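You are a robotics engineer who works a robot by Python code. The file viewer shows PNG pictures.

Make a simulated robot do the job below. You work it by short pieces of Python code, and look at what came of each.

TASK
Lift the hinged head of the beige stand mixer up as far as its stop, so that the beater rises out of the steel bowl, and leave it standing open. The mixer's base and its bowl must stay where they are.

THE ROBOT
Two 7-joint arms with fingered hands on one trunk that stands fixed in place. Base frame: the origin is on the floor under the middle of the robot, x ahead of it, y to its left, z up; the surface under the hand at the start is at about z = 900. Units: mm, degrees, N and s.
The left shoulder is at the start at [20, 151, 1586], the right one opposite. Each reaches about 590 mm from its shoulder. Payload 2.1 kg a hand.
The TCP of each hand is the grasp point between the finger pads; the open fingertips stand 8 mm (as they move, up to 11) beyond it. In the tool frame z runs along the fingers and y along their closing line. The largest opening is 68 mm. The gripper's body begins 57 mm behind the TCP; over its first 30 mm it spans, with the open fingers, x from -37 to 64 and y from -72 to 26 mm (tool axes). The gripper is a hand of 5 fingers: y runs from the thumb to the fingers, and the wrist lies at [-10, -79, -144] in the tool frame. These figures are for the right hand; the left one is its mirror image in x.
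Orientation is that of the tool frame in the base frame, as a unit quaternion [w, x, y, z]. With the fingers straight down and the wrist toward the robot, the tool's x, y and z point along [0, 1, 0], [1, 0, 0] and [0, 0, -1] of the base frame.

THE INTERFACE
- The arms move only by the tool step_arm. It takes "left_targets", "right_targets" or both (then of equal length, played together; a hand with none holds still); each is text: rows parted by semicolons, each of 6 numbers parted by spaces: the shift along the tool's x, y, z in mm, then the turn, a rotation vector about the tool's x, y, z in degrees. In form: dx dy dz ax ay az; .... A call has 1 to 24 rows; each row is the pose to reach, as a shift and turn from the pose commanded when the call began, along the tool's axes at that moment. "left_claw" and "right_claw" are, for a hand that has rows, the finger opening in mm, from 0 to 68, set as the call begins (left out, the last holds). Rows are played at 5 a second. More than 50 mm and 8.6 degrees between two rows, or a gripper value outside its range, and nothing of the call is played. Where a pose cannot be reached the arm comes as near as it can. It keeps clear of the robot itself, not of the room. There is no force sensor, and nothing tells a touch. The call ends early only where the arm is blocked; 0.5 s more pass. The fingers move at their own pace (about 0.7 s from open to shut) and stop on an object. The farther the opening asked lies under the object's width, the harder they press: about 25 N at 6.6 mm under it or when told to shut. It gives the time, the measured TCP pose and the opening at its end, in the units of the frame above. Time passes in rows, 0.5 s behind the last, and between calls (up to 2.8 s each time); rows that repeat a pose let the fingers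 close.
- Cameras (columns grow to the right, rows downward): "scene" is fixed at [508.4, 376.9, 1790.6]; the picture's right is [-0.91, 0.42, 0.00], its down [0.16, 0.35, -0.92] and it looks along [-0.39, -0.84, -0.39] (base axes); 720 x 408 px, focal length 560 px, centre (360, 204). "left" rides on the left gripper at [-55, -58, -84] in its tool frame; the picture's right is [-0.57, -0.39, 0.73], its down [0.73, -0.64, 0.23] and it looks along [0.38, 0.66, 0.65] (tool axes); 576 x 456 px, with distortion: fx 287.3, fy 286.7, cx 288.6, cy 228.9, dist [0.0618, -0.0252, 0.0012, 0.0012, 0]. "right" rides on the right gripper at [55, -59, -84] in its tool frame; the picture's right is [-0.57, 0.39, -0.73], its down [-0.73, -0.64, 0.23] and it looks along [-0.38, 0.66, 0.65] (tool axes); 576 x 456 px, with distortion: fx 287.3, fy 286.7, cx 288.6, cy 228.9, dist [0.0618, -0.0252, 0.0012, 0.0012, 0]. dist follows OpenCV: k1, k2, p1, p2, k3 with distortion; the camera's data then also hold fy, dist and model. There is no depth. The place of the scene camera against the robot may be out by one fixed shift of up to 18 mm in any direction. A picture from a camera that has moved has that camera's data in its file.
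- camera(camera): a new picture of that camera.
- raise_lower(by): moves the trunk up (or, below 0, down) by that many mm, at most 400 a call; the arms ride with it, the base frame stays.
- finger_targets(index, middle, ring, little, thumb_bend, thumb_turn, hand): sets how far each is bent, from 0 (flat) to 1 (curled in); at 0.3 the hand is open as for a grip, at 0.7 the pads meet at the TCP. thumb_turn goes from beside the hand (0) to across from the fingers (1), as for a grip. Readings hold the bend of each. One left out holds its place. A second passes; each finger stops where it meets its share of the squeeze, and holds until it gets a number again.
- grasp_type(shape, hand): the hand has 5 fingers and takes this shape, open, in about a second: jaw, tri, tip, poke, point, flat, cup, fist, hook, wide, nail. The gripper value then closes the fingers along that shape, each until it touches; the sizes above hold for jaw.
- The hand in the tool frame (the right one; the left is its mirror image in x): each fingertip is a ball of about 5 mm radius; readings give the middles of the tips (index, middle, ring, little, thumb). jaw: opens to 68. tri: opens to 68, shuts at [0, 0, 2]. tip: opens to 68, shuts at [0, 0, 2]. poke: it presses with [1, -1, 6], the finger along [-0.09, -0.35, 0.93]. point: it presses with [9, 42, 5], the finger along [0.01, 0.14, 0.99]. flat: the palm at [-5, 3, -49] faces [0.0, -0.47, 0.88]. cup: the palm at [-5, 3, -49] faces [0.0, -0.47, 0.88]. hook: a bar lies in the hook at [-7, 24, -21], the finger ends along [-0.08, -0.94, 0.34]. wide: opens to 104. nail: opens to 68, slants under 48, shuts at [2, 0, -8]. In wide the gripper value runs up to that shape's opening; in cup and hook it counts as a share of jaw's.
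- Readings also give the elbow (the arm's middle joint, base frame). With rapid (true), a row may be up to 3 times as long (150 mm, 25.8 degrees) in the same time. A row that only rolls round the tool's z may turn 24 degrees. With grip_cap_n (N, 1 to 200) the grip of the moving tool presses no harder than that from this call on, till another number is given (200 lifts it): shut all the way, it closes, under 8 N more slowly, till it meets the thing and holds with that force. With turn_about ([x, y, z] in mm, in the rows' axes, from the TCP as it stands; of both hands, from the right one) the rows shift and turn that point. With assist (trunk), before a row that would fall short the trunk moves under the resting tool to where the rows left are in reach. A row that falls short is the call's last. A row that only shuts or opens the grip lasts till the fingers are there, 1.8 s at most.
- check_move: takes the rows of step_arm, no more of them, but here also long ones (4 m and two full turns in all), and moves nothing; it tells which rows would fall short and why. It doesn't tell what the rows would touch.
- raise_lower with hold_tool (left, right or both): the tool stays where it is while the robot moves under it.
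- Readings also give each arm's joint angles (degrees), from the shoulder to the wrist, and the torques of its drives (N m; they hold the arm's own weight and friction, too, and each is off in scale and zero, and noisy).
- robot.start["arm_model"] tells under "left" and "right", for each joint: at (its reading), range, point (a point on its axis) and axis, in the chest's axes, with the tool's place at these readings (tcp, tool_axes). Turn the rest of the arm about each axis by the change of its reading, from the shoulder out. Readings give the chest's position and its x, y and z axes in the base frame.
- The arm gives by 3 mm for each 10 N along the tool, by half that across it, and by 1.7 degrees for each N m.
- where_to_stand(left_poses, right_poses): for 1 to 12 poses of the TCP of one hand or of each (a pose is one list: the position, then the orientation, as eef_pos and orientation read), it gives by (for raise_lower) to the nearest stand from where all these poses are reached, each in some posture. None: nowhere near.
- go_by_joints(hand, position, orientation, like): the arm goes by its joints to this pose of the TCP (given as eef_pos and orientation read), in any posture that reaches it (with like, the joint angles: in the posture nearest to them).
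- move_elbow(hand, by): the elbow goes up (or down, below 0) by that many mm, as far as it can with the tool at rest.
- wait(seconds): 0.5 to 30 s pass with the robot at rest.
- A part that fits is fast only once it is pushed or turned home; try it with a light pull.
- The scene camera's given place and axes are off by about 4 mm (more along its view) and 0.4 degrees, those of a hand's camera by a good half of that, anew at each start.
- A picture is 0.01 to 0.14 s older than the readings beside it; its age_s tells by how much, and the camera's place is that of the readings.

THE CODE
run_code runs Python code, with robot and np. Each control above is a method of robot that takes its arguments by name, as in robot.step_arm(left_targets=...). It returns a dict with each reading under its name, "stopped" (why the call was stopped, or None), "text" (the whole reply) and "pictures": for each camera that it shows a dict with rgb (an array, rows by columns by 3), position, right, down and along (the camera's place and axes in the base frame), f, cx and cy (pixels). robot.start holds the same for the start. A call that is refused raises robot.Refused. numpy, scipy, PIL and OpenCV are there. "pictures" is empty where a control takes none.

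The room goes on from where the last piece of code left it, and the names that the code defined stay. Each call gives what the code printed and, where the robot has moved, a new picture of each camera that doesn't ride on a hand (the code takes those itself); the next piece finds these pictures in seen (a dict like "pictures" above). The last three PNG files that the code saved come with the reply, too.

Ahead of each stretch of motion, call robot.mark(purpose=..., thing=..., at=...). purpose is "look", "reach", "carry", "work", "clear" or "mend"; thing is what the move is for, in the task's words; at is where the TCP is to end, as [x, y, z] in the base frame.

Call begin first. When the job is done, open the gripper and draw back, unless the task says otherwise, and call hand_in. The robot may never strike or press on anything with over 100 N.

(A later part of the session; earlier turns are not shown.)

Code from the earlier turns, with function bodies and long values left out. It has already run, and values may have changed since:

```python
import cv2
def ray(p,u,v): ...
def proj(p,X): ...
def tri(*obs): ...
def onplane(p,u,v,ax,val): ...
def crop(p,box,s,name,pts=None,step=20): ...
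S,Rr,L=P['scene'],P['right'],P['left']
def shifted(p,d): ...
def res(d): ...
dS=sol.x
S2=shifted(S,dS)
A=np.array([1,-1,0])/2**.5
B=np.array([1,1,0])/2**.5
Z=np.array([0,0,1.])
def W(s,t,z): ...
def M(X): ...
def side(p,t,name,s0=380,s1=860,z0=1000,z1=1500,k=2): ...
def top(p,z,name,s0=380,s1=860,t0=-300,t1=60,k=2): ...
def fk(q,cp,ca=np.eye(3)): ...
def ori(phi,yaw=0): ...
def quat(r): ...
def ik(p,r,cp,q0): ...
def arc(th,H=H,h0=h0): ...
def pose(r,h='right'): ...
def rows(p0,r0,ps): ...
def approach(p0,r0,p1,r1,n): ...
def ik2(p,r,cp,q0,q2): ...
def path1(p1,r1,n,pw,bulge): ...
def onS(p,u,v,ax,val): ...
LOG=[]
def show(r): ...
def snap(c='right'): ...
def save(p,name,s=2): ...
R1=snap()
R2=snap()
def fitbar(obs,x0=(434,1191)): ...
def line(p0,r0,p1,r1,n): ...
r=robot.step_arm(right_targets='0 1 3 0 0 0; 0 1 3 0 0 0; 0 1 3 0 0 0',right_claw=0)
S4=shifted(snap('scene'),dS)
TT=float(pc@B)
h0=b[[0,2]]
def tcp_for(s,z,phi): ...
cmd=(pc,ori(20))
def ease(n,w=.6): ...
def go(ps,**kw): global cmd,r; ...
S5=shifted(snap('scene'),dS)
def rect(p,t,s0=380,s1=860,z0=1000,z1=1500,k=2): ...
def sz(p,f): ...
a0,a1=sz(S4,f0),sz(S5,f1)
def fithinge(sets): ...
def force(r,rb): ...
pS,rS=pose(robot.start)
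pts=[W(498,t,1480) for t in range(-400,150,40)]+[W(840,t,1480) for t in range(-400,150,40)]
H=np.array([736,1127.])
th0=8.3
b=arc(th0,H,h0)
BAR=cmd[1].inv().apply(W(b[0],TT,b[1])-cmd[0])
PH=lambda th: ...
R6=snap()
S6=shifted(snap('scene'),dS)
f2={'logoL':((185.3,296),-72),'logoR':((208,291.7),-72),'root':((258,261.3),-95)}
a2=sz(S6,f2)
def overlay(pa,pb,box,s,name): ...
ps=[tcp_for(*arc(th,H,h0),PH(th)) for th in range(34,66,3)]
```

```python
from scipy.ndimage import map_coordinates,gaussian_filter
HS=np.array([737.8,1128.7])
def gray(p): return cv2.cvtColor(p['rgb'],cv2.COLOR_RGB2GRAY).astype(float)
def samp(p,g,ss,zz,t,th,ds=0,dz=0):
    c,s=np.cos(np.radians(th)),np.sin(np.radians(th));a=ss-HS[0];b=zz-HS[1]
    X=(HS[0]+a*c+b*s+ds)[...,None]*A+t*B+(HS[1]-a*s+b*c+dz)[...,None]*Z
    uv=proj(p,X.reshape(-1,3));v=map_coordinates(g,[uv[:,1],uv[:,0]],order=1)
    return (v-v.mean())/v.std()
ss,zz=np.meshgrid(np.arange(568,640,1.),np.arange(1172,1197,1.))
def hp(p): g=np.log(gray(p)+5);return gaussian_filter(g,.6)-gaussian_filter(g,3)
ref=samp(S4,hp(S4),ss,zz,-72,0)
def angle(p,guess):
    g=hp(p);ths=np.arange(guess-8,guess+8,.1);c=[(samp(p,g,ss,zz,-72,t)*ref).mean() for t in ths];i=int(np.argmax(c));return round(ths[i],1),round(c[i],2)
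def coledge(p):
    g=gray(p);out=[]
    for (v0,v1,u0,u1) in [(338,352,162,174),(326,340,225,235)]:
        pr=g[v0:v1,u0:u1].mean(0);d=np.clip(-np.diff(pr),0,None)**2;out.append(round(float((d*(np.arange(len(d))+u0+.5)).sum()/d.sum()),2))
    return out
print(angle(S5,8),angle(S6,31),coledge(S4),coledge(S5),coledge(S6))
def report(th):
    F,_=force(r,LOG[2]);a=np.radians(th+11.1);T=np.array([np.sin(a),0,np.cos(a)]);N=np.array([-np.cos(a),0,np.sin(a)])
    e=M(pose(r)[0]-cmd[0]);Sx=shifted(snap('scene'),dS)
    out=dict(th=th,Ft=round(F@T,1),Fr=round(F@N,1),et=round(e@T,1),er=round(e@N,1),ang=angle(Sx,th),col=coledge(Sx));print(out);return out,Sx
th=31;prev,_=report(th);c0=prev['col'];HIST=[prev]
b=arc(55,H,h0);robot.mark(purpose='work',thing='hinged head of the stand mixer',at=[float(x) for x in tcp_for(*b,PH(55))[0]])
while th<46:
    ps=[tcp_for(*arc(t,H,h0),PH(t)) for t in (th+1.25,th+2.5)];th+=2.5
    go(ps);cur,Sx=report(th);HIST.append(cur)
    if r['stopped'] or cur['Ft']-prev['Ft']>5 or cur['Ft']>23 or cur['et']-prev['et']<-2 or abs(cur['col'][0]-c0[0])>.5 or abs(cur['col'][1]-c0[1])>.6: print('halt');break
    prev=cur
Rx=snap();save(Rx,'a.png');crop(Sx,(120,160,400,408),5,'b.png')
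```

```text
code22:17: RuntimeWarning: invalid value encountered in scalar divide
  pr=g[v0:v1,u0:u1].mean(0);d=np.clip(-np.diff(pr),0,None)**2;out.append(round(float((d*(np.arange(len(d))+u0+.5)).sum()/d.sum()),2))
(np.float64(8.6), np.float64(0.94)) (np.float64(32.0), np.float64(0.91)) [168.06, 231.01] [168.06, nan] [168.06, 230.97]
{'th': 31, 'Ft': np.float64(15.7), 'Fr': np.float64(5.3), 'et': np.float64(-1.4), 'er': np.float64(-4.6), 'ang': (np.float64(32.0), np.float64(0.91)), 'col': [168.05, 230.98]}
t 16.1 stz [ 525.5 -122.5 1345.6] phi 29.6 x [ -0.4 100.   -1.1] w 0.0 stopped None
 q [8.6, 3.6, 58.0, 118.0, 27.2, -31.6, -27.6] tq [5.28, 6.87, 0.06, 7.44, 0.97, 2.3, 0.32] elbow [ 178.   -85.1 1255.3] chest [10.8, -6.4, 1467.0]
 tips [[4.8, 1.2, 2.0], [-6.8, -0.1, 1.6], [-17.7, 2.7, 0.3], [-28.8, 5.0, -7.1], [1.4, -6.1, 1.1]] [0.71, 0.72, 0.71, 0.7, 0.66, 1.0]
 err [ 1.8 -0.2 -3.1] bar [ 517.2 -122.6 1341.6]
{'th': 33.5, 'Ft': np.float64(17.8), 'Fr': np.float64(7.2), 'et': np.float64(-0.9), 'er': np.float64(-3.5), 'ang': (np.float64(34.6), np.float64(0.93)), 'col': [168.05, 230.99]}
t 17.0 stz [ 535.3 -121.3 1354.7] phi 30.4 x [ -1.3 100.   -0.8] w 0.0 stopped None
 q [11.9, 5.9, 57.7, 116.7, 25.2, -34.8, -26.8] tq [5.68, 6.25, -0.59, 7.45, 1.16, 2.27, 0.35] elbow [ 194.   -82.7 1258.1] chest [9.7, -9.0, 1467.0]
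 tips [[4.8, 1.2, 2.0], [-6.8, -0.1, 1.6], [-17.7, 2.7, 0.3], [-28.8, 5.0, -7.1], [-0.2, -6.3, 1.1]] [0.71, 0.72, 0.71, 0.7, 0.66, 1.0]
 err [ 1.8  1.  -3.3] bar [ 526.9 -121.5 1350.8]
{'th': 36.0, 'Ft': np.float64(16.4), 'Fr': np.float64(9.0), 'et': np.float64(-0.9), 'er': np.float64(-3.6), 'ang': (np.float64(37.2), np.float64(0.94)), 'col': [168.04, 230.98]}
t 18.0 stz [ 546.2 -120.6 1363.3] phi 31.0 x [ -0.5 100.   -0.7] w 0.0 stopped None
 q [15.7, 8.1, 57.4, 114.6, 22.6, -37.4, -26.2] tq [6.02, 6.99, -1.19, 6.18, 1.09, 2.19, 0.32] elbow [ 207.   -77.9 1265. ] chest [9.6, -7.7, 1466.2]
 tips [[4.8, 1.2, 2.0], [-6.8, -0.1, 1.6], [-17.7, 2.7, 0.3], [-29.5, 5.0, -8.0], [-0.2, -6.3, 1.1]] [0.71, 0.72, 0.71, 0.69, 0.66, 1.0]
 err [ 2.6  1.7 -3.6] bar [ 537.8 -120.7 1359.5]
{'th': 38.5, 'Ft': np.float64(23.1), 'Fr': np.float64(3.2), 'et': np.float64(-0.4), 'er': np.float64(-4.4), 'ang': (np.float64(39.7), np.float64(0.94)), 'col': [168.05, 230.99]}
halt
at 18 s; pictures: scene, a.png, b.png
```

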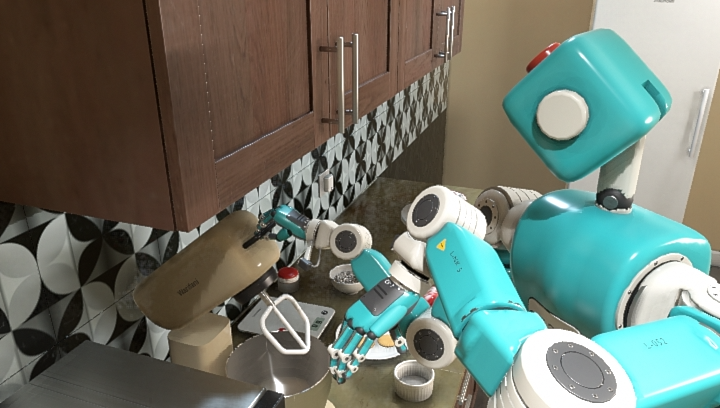

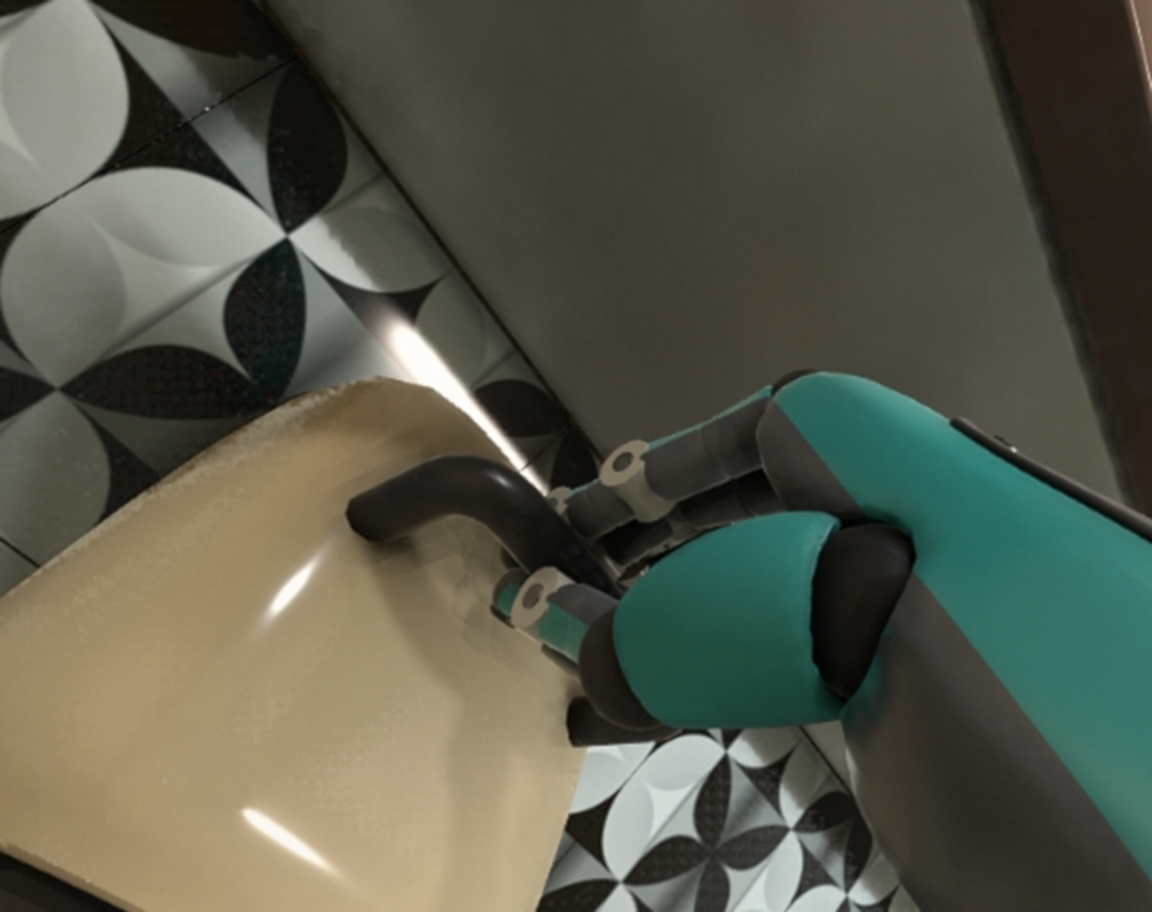

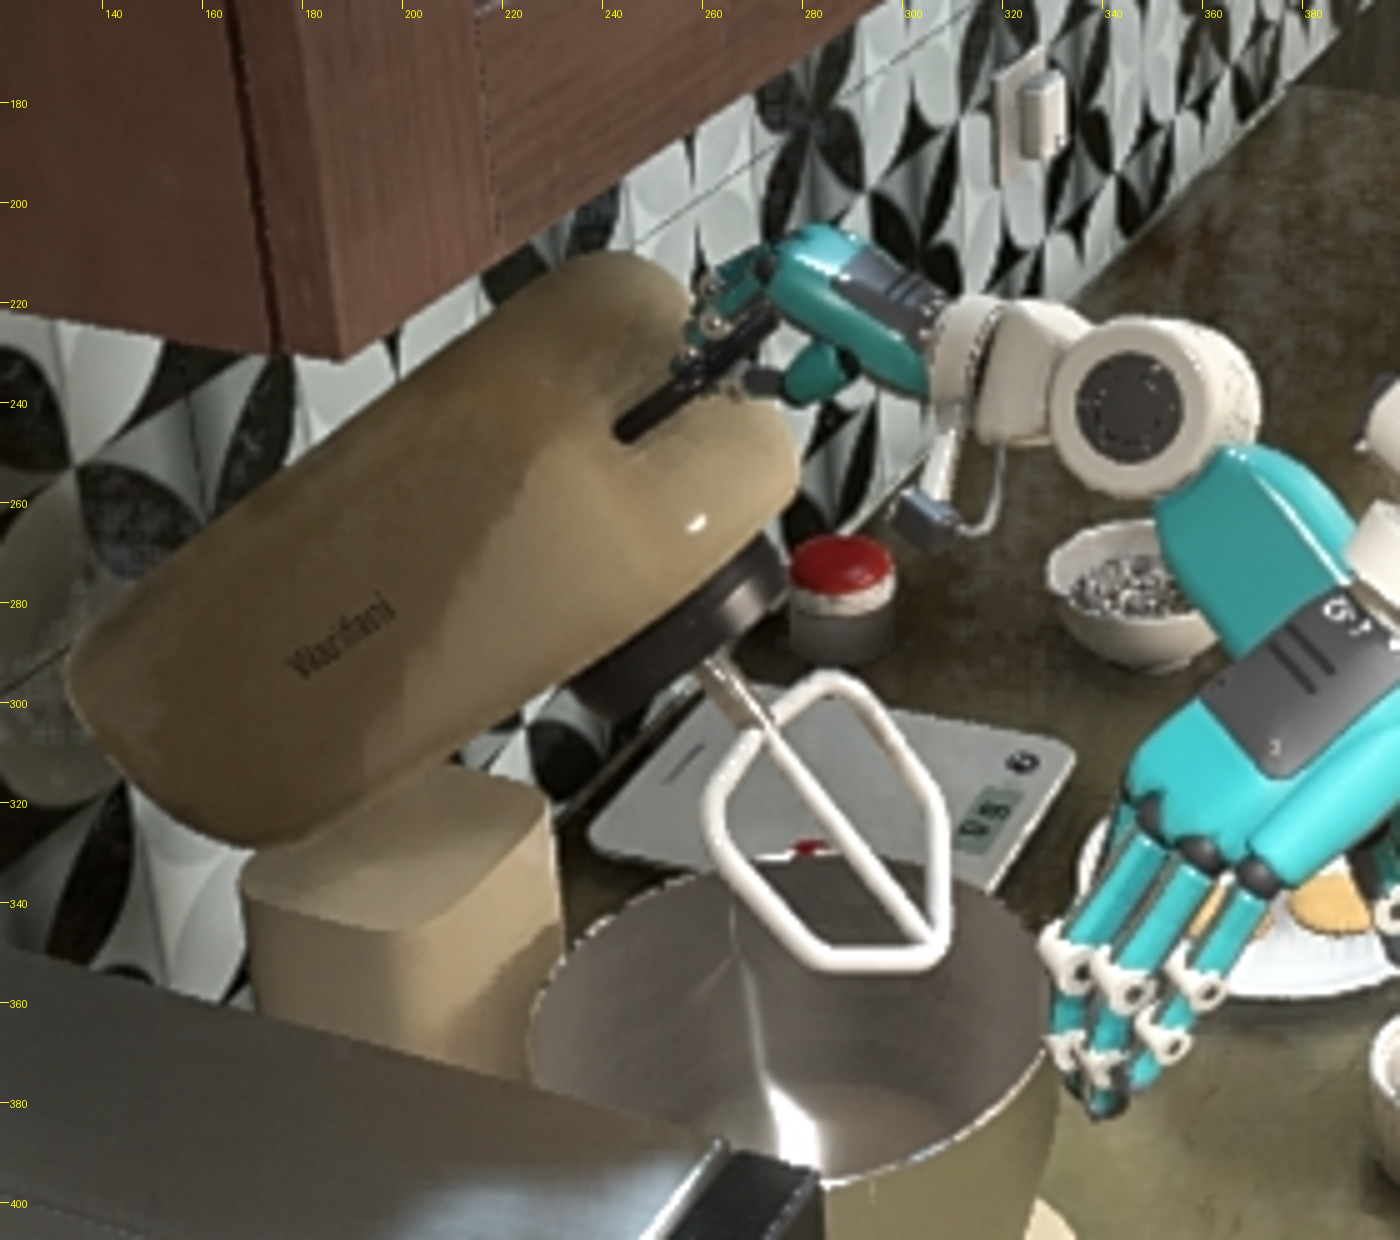

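```python
prev=cur
def creep(thmax,step=2.5):
    global th,prev,cur,Sx
    while th<thmax:
        ps=[tcp_for(*arc(t,H,h0),PH(t)) for t in (th+step/2,th+step)];th+=step
        go(ps);cur,Sx=report(th);HIST.append(cur)
        stop=r['stopped'] or cur['Ft']>32 or cur['et']-prev['et']<-2 or cur['ang'][0]-prev['ang'][0]<step-.6 or abs(cur['col'][0]-c0[0])>.3 or abs(cur['col'][1]-c0[1])>.3
        prev=cur
        if stop: print('halt');break
creep(53)
Rx=snap();save(Rx,'a.png');crop(Sx,(120,160,400,408),5,'b.png')
```

```text
t 18.9 stz [ 556.4 -121.4 1371.5] phi 31.8 x [ -0.9 100.   -0.5] w 0.0 stopped None
 q [18.9, 10.5, 56.8, 112.5, 20.7, -39.8, -25.5] tq [7.28, 6.86, -1.26, 6.88, 1.12, 2.22, 0.27] elbow [ 222.5  -81.1 1272.1] chest [9.1, -8.3, 1465.4]
 tips [[4.8, 1.2, 2.0], [-6.8, -0.1, 1.6], [-17.7, 2.7, 0.3], [-29.2, 4.5, -7.6], [-0.2, -6.3, 1.1]] [0.71, 0.72, 0.71, 0.69, 0.66, 1.0]
 err [ 2.3  0.9 -3.8] bar [ 548.  -121.5 1367.8]
{'th': 41.0, 'Ft': np.float64(23.3), 'Fr': np.float64(6.7), 'et': np.float64(-0.5), 'er': np.float64(-4.4), 'ang': (np.float64(42.4), np.float64(0.94)), 'col': [168.05, 230.99]}
t 19.8 stz [ 566.7 -121.8 1379.9] phi 32.8 x [ -1.  100.   -0.4] w 0.0 stopped None
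 q [21.7, 13.2, 56.2, 109.9, 19.6, -41.9, -24.9] tq [6.91, 7.12, -1.0, 7.17, 1.12, 2.38, 0.28] elbow [ 234.7  -78.8 1279.2] chest [9.2, -7.7, 1465.6]
 tips [[4.8, 1.2, 2.0], [-6.8, -0.1, 1.6], [-17.7, 2.7, 0.3], [-29.2, 4.5, -7.6], [-0.2, -6.3, 1.1]] [0.71, 0.71, 0.71, 0.69, 0.66, 1.0]
 err [ 1.7  0.6 -3.4] bar [ 558.2 -121.9 1376.3]
{'th': 43.5, 'Ft': np.float64(21.0), 'Fr': np.float64(9.5), 'et': np.float64(-0.6), 'er': np.float64(-3.8), 'ang': (np.float64(45.0), np.float64(0.94)), 'col': [168.04, 230.99]}
t 20.8 stz [ 577.7 -121.3 1386.9] phi 33.0 x [ -0.7 100.   -0.8] w 0.0 stopped None
 q [25.4, 14.9, 55.8, 106.9, 18.4, -42.7, -26.3] tq [7.82, 7.68, -1.16, 6.43, 1.11, 2.16, 0.28] elbow [ 246.8  -73.8 1286.5] chest [9.2, -7.9, 1465.1]
 tips [[3.6, 2.1, 2.1], [-6.8, -0.1, 1.6], [-17.7, 2.7, 0.3], [-29.2, 4.5, -7.6], [1.4, -6.0, 1.4]] [0.71, 0.71, 0.71, 0.69, 0.66, 1.0]
 err [ 1.5  1.  -3.9] bar [ 569.2 -121.4 1383.3]
{'th': 46.0, 'Ft': np.float64(28.0), 'Fr': np.float64(6.6), 'et': np.float64(-0.9), 'er': np.float64(-4.1), 'ang': (np.float64(47.5), np.float64(0.94)), 'col': [168.04, 230.98]}
t 21.6 stz [ 590.6 -121.5 1393.4] phi 33.7 x [ -0.6 100.   -0.5] w 0.0 stopped None
 q [28.8, 17.1, 54.6, 103.2, 16.5, -43.4, -25.9] tq [8.28, 6.61, -2.08, 6.18, 1.09, 2.17, 0.31] elbow [ 257.2  -74.1 1293.9] chest [9.2, -9.1, 1465.6]
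 tips [[4.5, 0.6, 1.6], [-6.8, -0.1, 1.6], [-17.7, 2.7, 0.3], [-29.2, 4.5, -7.6], [1.4, -6.0, 1.4]] [0.71, 0.71, 0.71, 0.69, 0.66, 1.0]
 err [ 2.8  0.8 -4.4] bar [ 582.  -121.6 1390. ]
{'th': 48.5, 'Ft': np.float64(28.3), 'Fr': np.float64(7.4), 'et': np.float64(0.2), 'er': np.float64(-5.2), 'ang': (np.float64(50.1), np.float64(0.94)), 'col': [168.04, 230.97]}
t 22.5 stz [ 597.9 -120.4 1399.1] phi 34.4 x [ -0.8 100.   -0. ] w 1.5 stopped None
 q [31.9, 19.4, 53.4, 98.3, 15.2, -43.0, -25.7] tq [12.58, 11.39, -3.29, 8.26, 1.71, 3.87, 0.24] elbow [ 270.7  -75.  1303.8] chest [4.9, -5.4, 1465.9]
 tips [[2.9, -6.6, -1.3], [-7.3, -4.9, -2.3], [-17.2, -1.8, -2.0], [-27.7, 0.9, -8.1], [-0.3, -10.9, 1.0]] [0.75, 0.75, 0.73, 0.72, 0.6, 1.0]
 err [-1.8  1.9 -5.1] bar [ 589.3 -120.5 1395.8]
{'th': 51.0, 'Ft': np.float64(49.4), 'Fr': np.float64(11.0), 'et': np.float64(-4.0), 'er': np.float64(-3.7), 'ang': (np.float64(50.6), np.float64(0.93)), 'col': [168.01, 230.98]}
halt
at 23 s; pictures: scene, a.png, b.png
```

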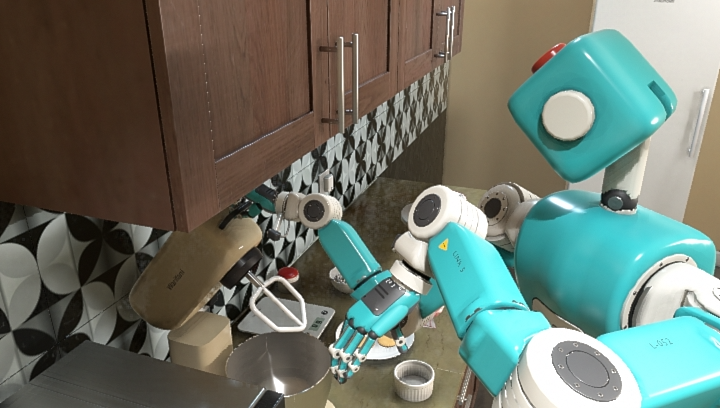

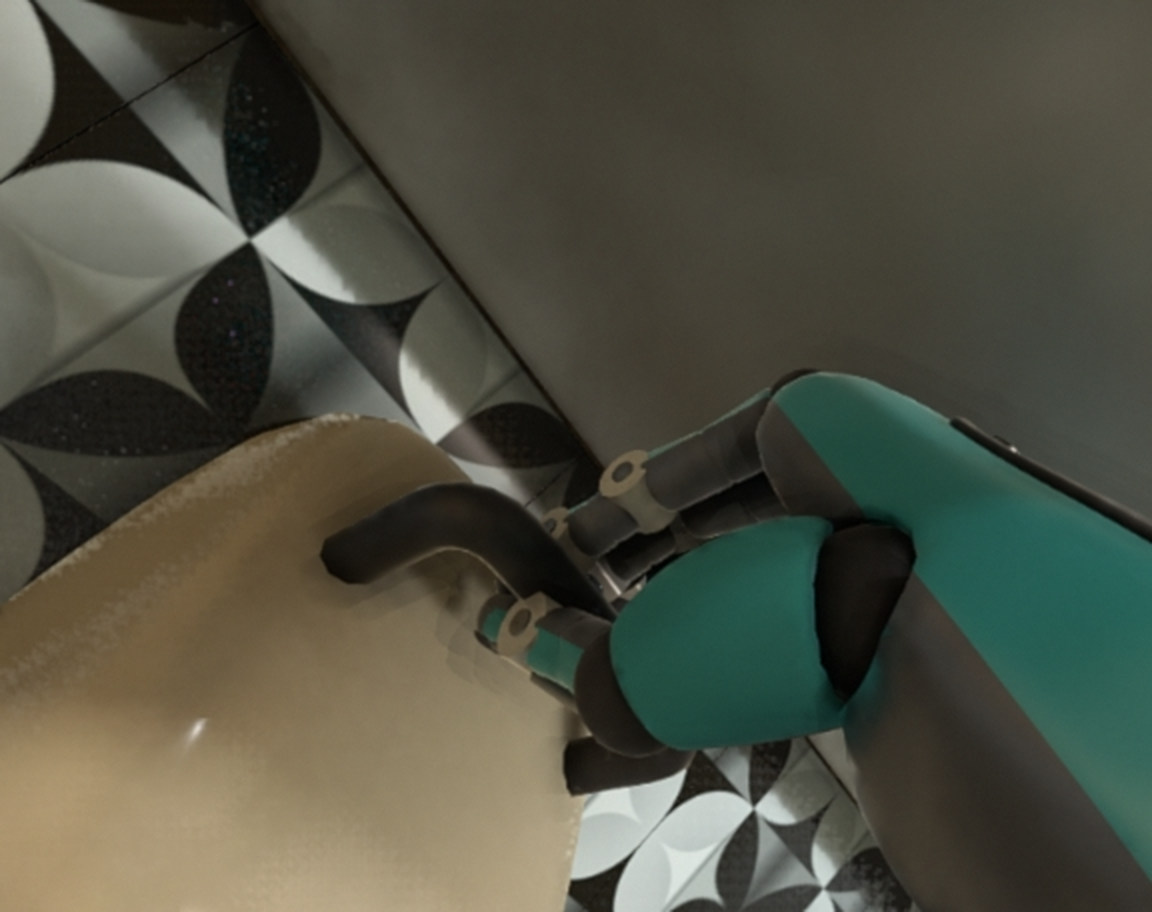

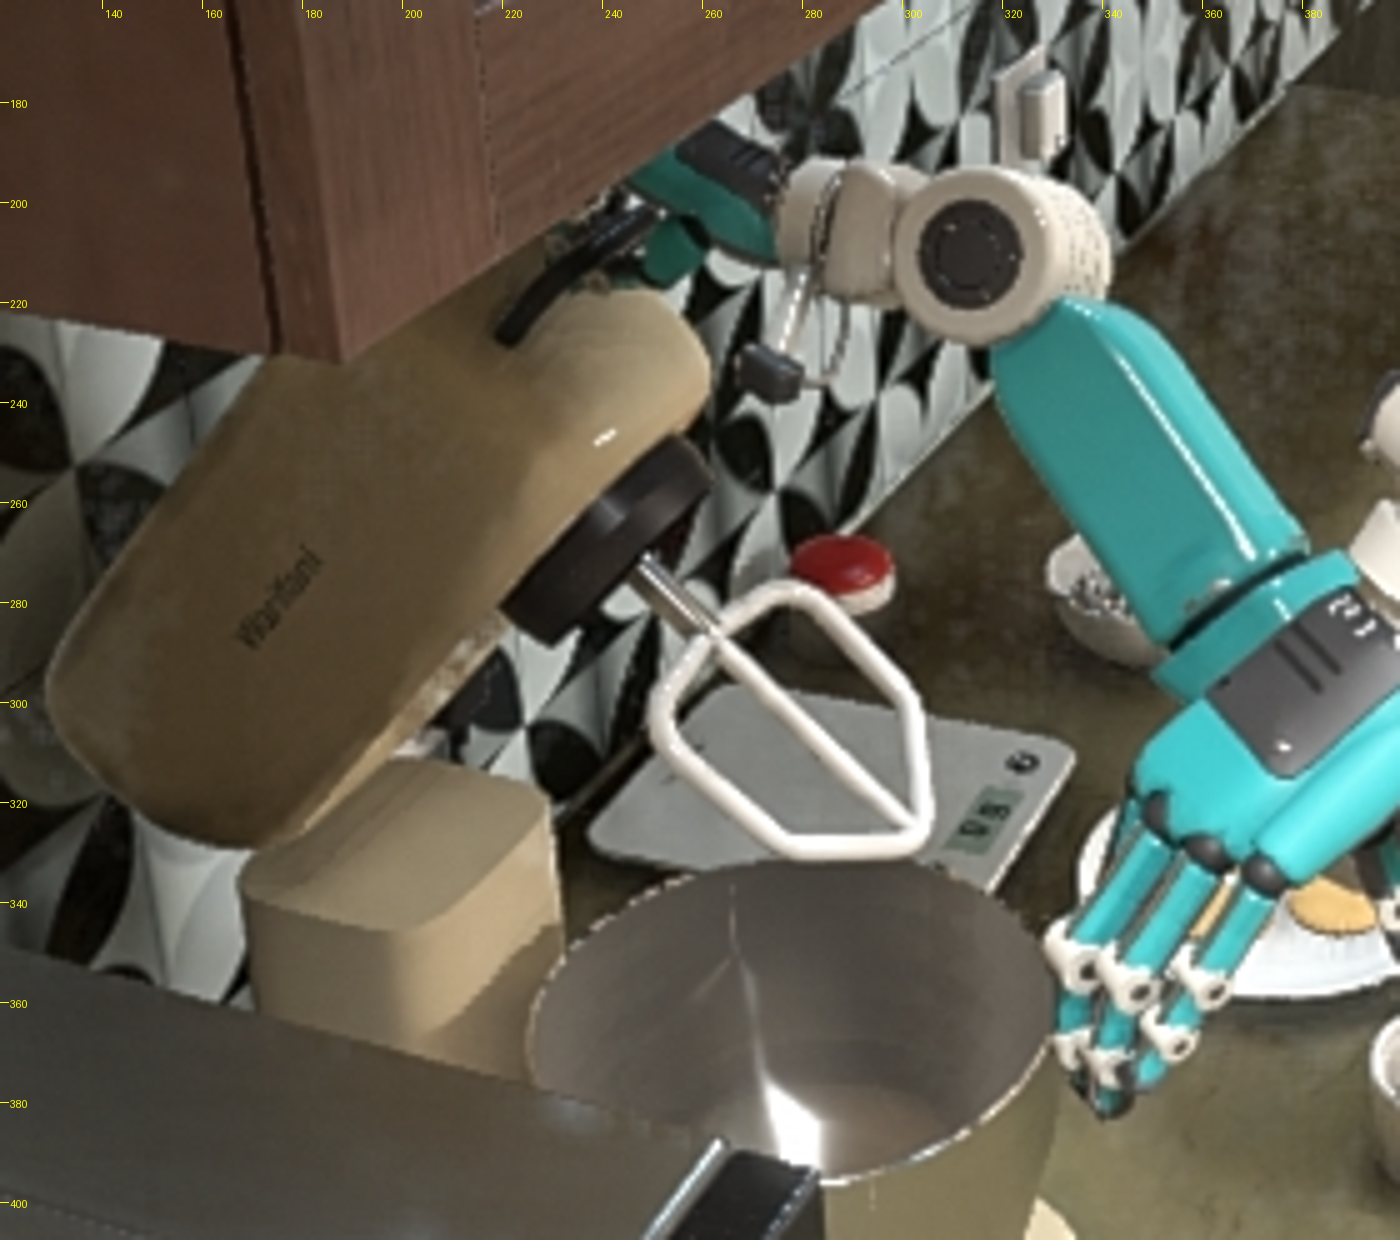

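```python
pe=cmd[0]+cmd[1].apply([0,-3,-2])
robot.mark(purpose='clear',thing='handle of the mixer head',at=[float(x) for x in pe])
go([(cmd[0]+cmd[1].apply([0,-1,-.7]),cmd[1]),(cmd[0]+cmd[1].apply([0,-2,-1.4]),cmd[1]),(pe,cmd[1])],right_claw=44)
cur,Sx=report(50)
```

```text
t 23.7 stz [ 597.1 -121.5 1402. ] phi 34.0 x [ -0.5 100.    0.1] w 45.9 stopped None
 q [31.7, 20.1, 53.8, 98.4, 15.7, -43.1, -25.6] tq [4.36, 3.66, -0.84, 1.81, 0.04, 0.37, -0.03] elbow [ 272.4  -75.2 1304.7] chest [5.2, -2.0, 1466.2]
 tips [[3.7, 24.8, 2.8], [-6.9, 24.2, 3.1], [-18.2, 25.2, 1.3], [-27.2, 27.4, -7.5], [-0.3, -30.2, 1.8]] [0.45, 0.46, 0.46, 0.45, 0.39, 0.99]
 err [ 0.8  0.8 -0.9] bar [ 588.5 -121.5 1398.6]
{'th': 50, 'Ft': np.float64(27.1), 'Fr': np.float64(-5.5), 'et': np.float64(0.3), 'er': np.float64(-1.2), 'ang': (np.float64(50.5), np.float64(0.92)), 'col': [168.04, 230.99]}
at 24 s; pictures: scene
```

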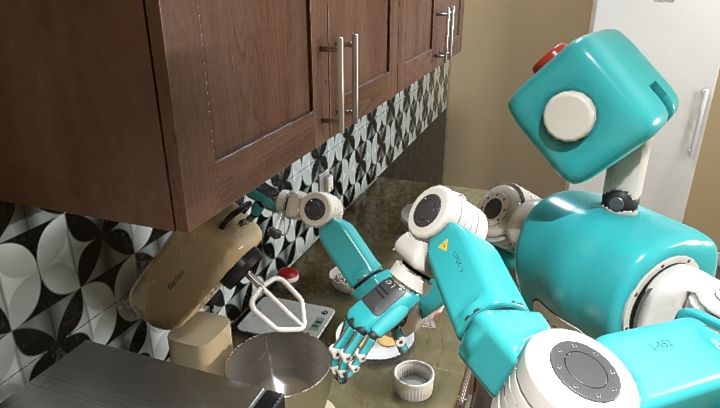

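```python
cur,Sx=report(50)
Rx=snap();save(Rx,'a.png');crop(Sx,(120,160,400,408),5,'b.png')
```

```text
{'th': 50, 'Ft': np.float64(27.1), 'Fr': np.float64(-5.5), 'et': np.float64(0.3), 'er': np.float64(-1.2), 'ang': (np.float64(50.5), np.float64(0.92)), 'col': [168.04, 230.98]}
at 24 s; pictures: a.png, b.png
```

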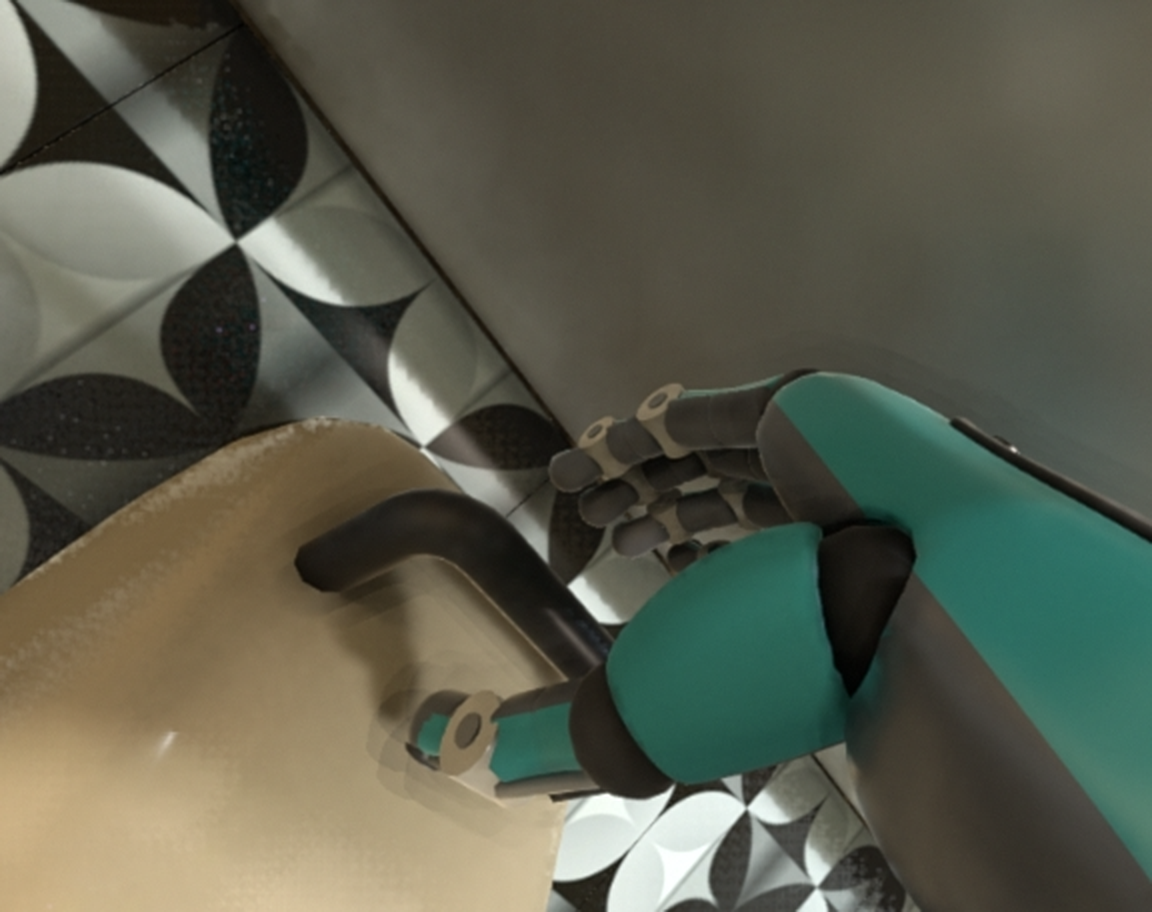

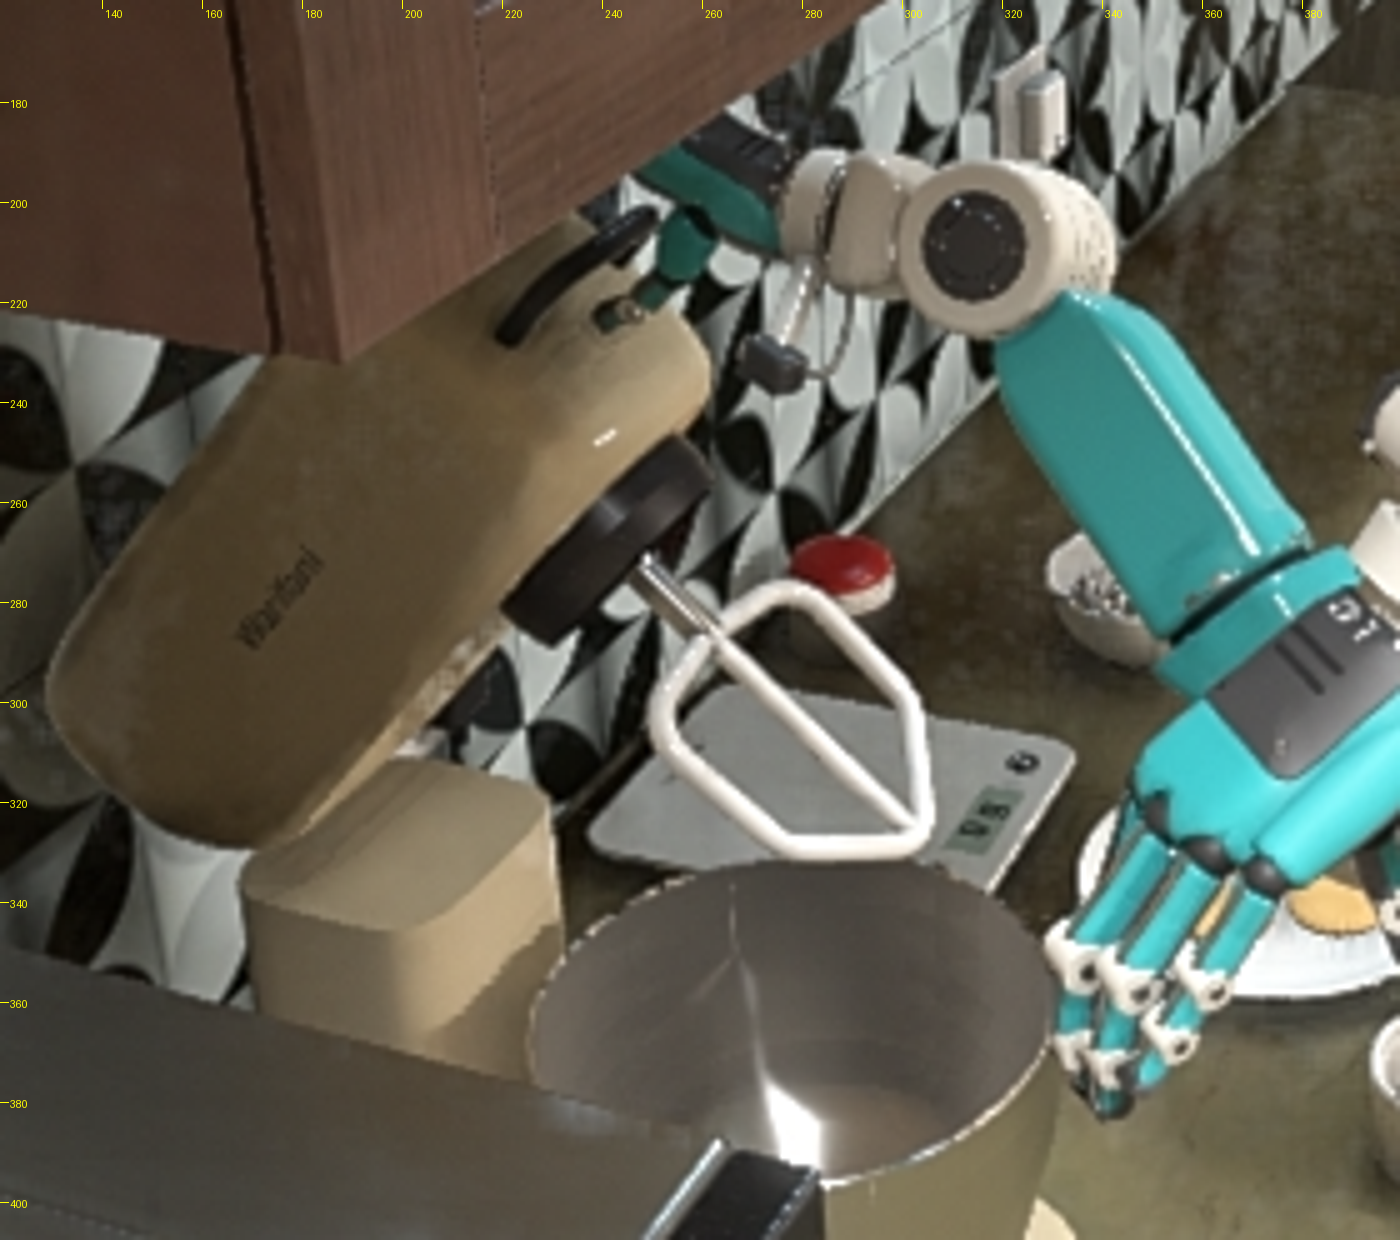

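```python
ps=[]
pA=cmd[0].copy()
for k in ease(11):
    ps.append((pA+A*(-132*k)+B*(-25*k*k)+Z*(7*np.sin(np.pi*min(1,k*1.3))),cmd[1]))
chk=robot.check_move(right_targets=rows(*cmd,ps))['text'];print(chk)
if chk.startswith('every'):
    robot.mark(purpose='clear',thing='hinged head of the stand mixer',at=[float(x) for x in ps[-1][0]])
    go(ps,right_claw=50)
    cur,Sx=report(50)
    Rx=snap();save(Rx,'a.png');crop(Sx,(120,160,400,408),5,'b.png')
```

```text
every row is in reach
right fingertips at the last pose, as now bent (base frame): [[239.0, -441.0, 1422.0], [231.0, -449.0, 1422.0], [222.0, -456.0, 1423.0], [211.0, -458.0, 1430.0], [213.0, -422.0, 1377.0]]
t 26.3 stz [ 465.3 -146.9 1402.6] phi 34.0 x [ -0.5 100.    0.1] w 50.5 stopped None
 q [13.1, 6.2, 68.3, 139.5, 26.4, -63.5, -21.6] tq [1.93, 2.38, -0.36, 1.76, 0.05, 0.27, -0.01] elbow [ 193.7  -83.6 1256.6] chest [4.5, -2.7, 1466.1]
 tips [[4.2, 29.2, 3.0], [-6.4, 28.6, 3.1], [-18.1, 28.6, 1.1], [-28.2, 31.0, -9.1], [-0.3, -30.2, 1.8]] [0.41, 0.41, 0.41, 0.41, 0.4, 0.99]
 err [ 1.   0.5 -0.3] bar [ 456.8 -146.9 1399.2]
{'th': 50, 'Ft': np.float64(11.7), 'Fr': np.float64(-1.8), 'et': np.float64(0.7), 'er': np.float64(-0.7), 'ang': (np.float64(50.5), np.float64(0.93)), 'col': [168.04, 230.98]}
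at 26 s; pictures: scene, a.png, b.png
```

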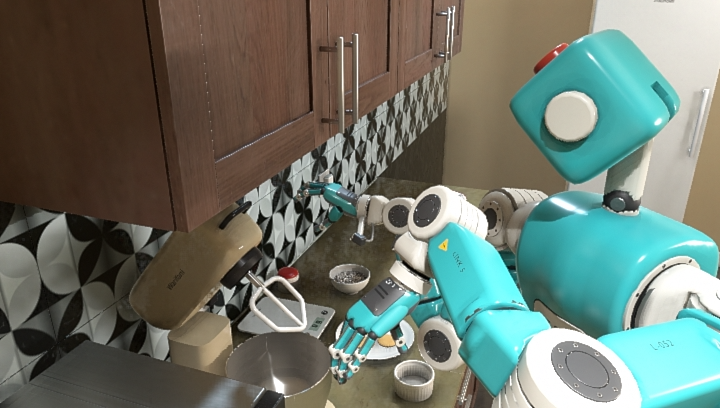

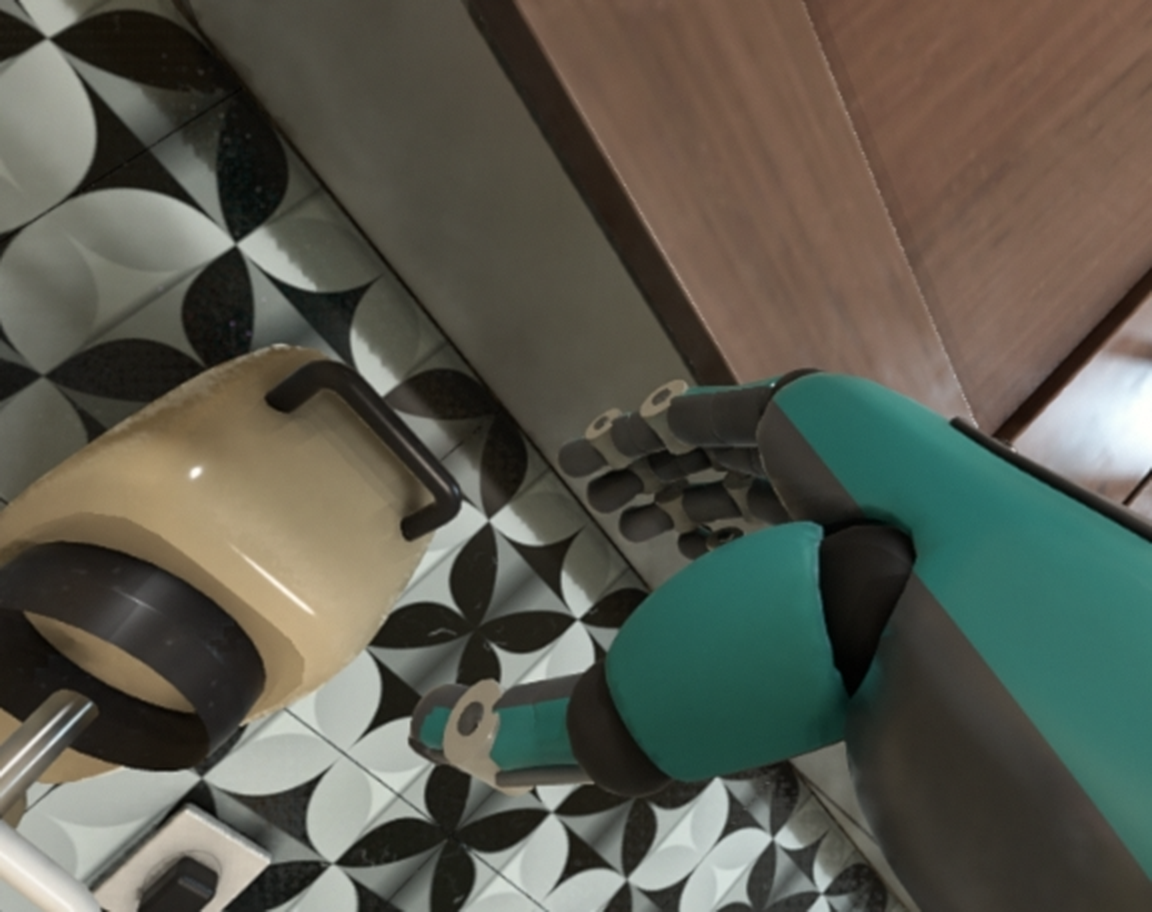

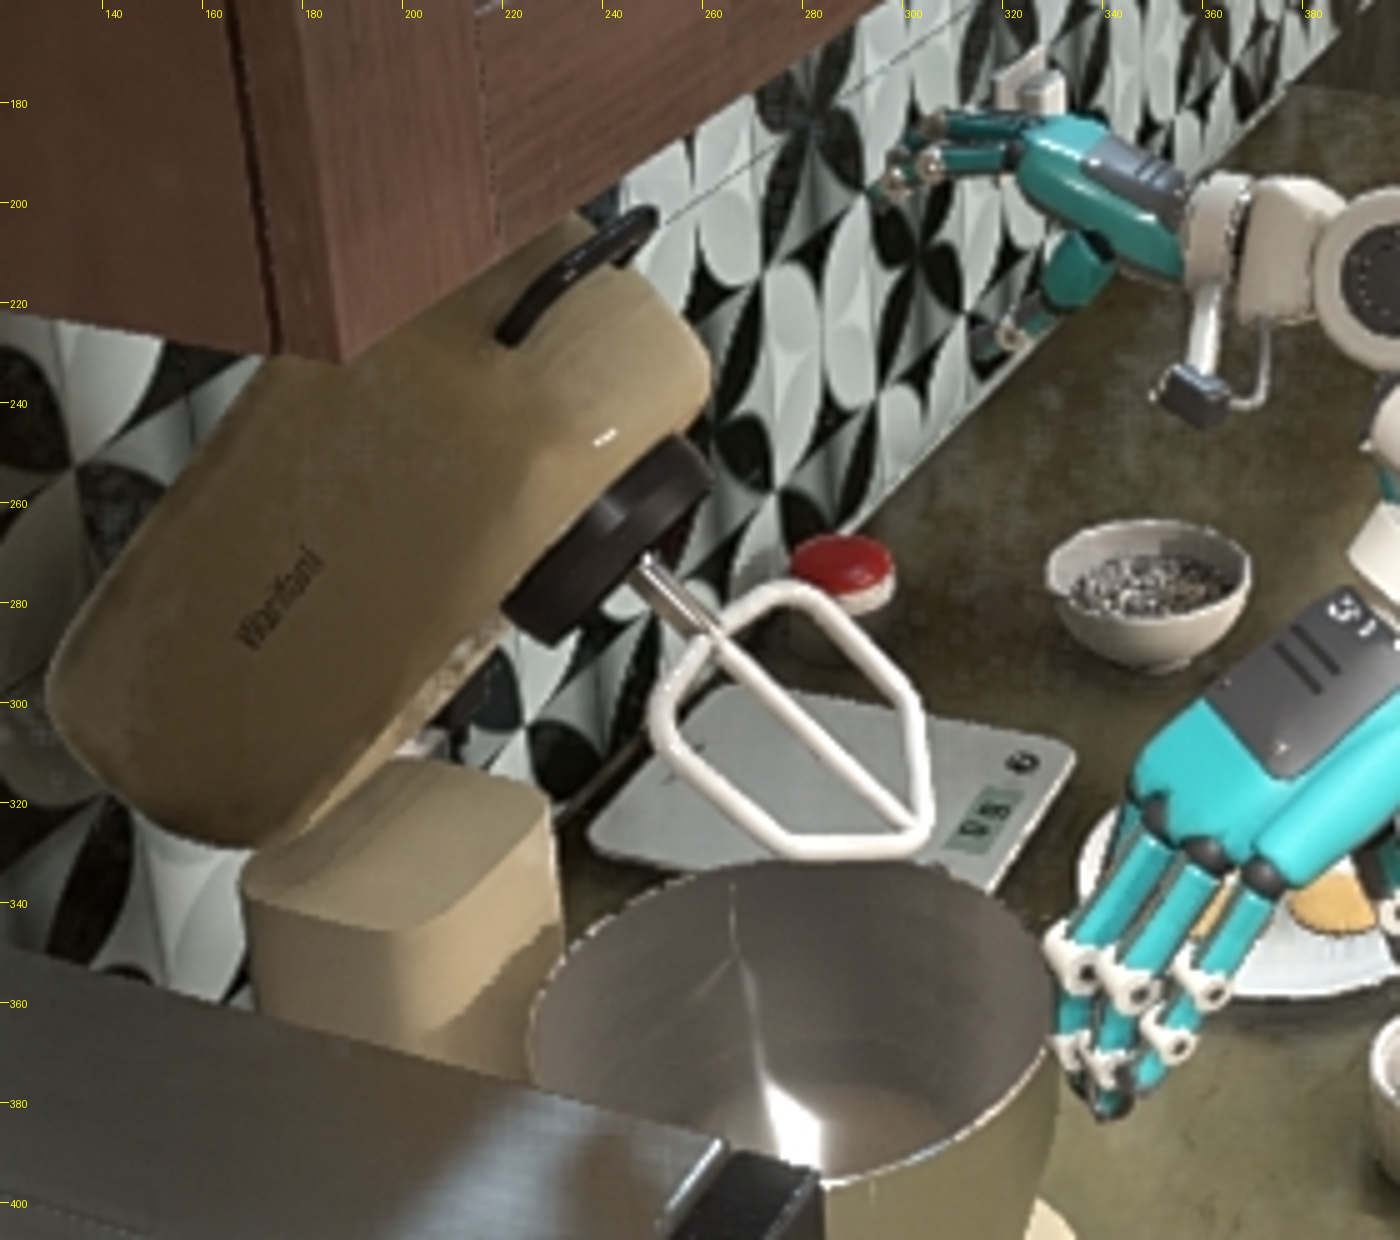

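Request:
hand_in()

```text
Handed in.
```

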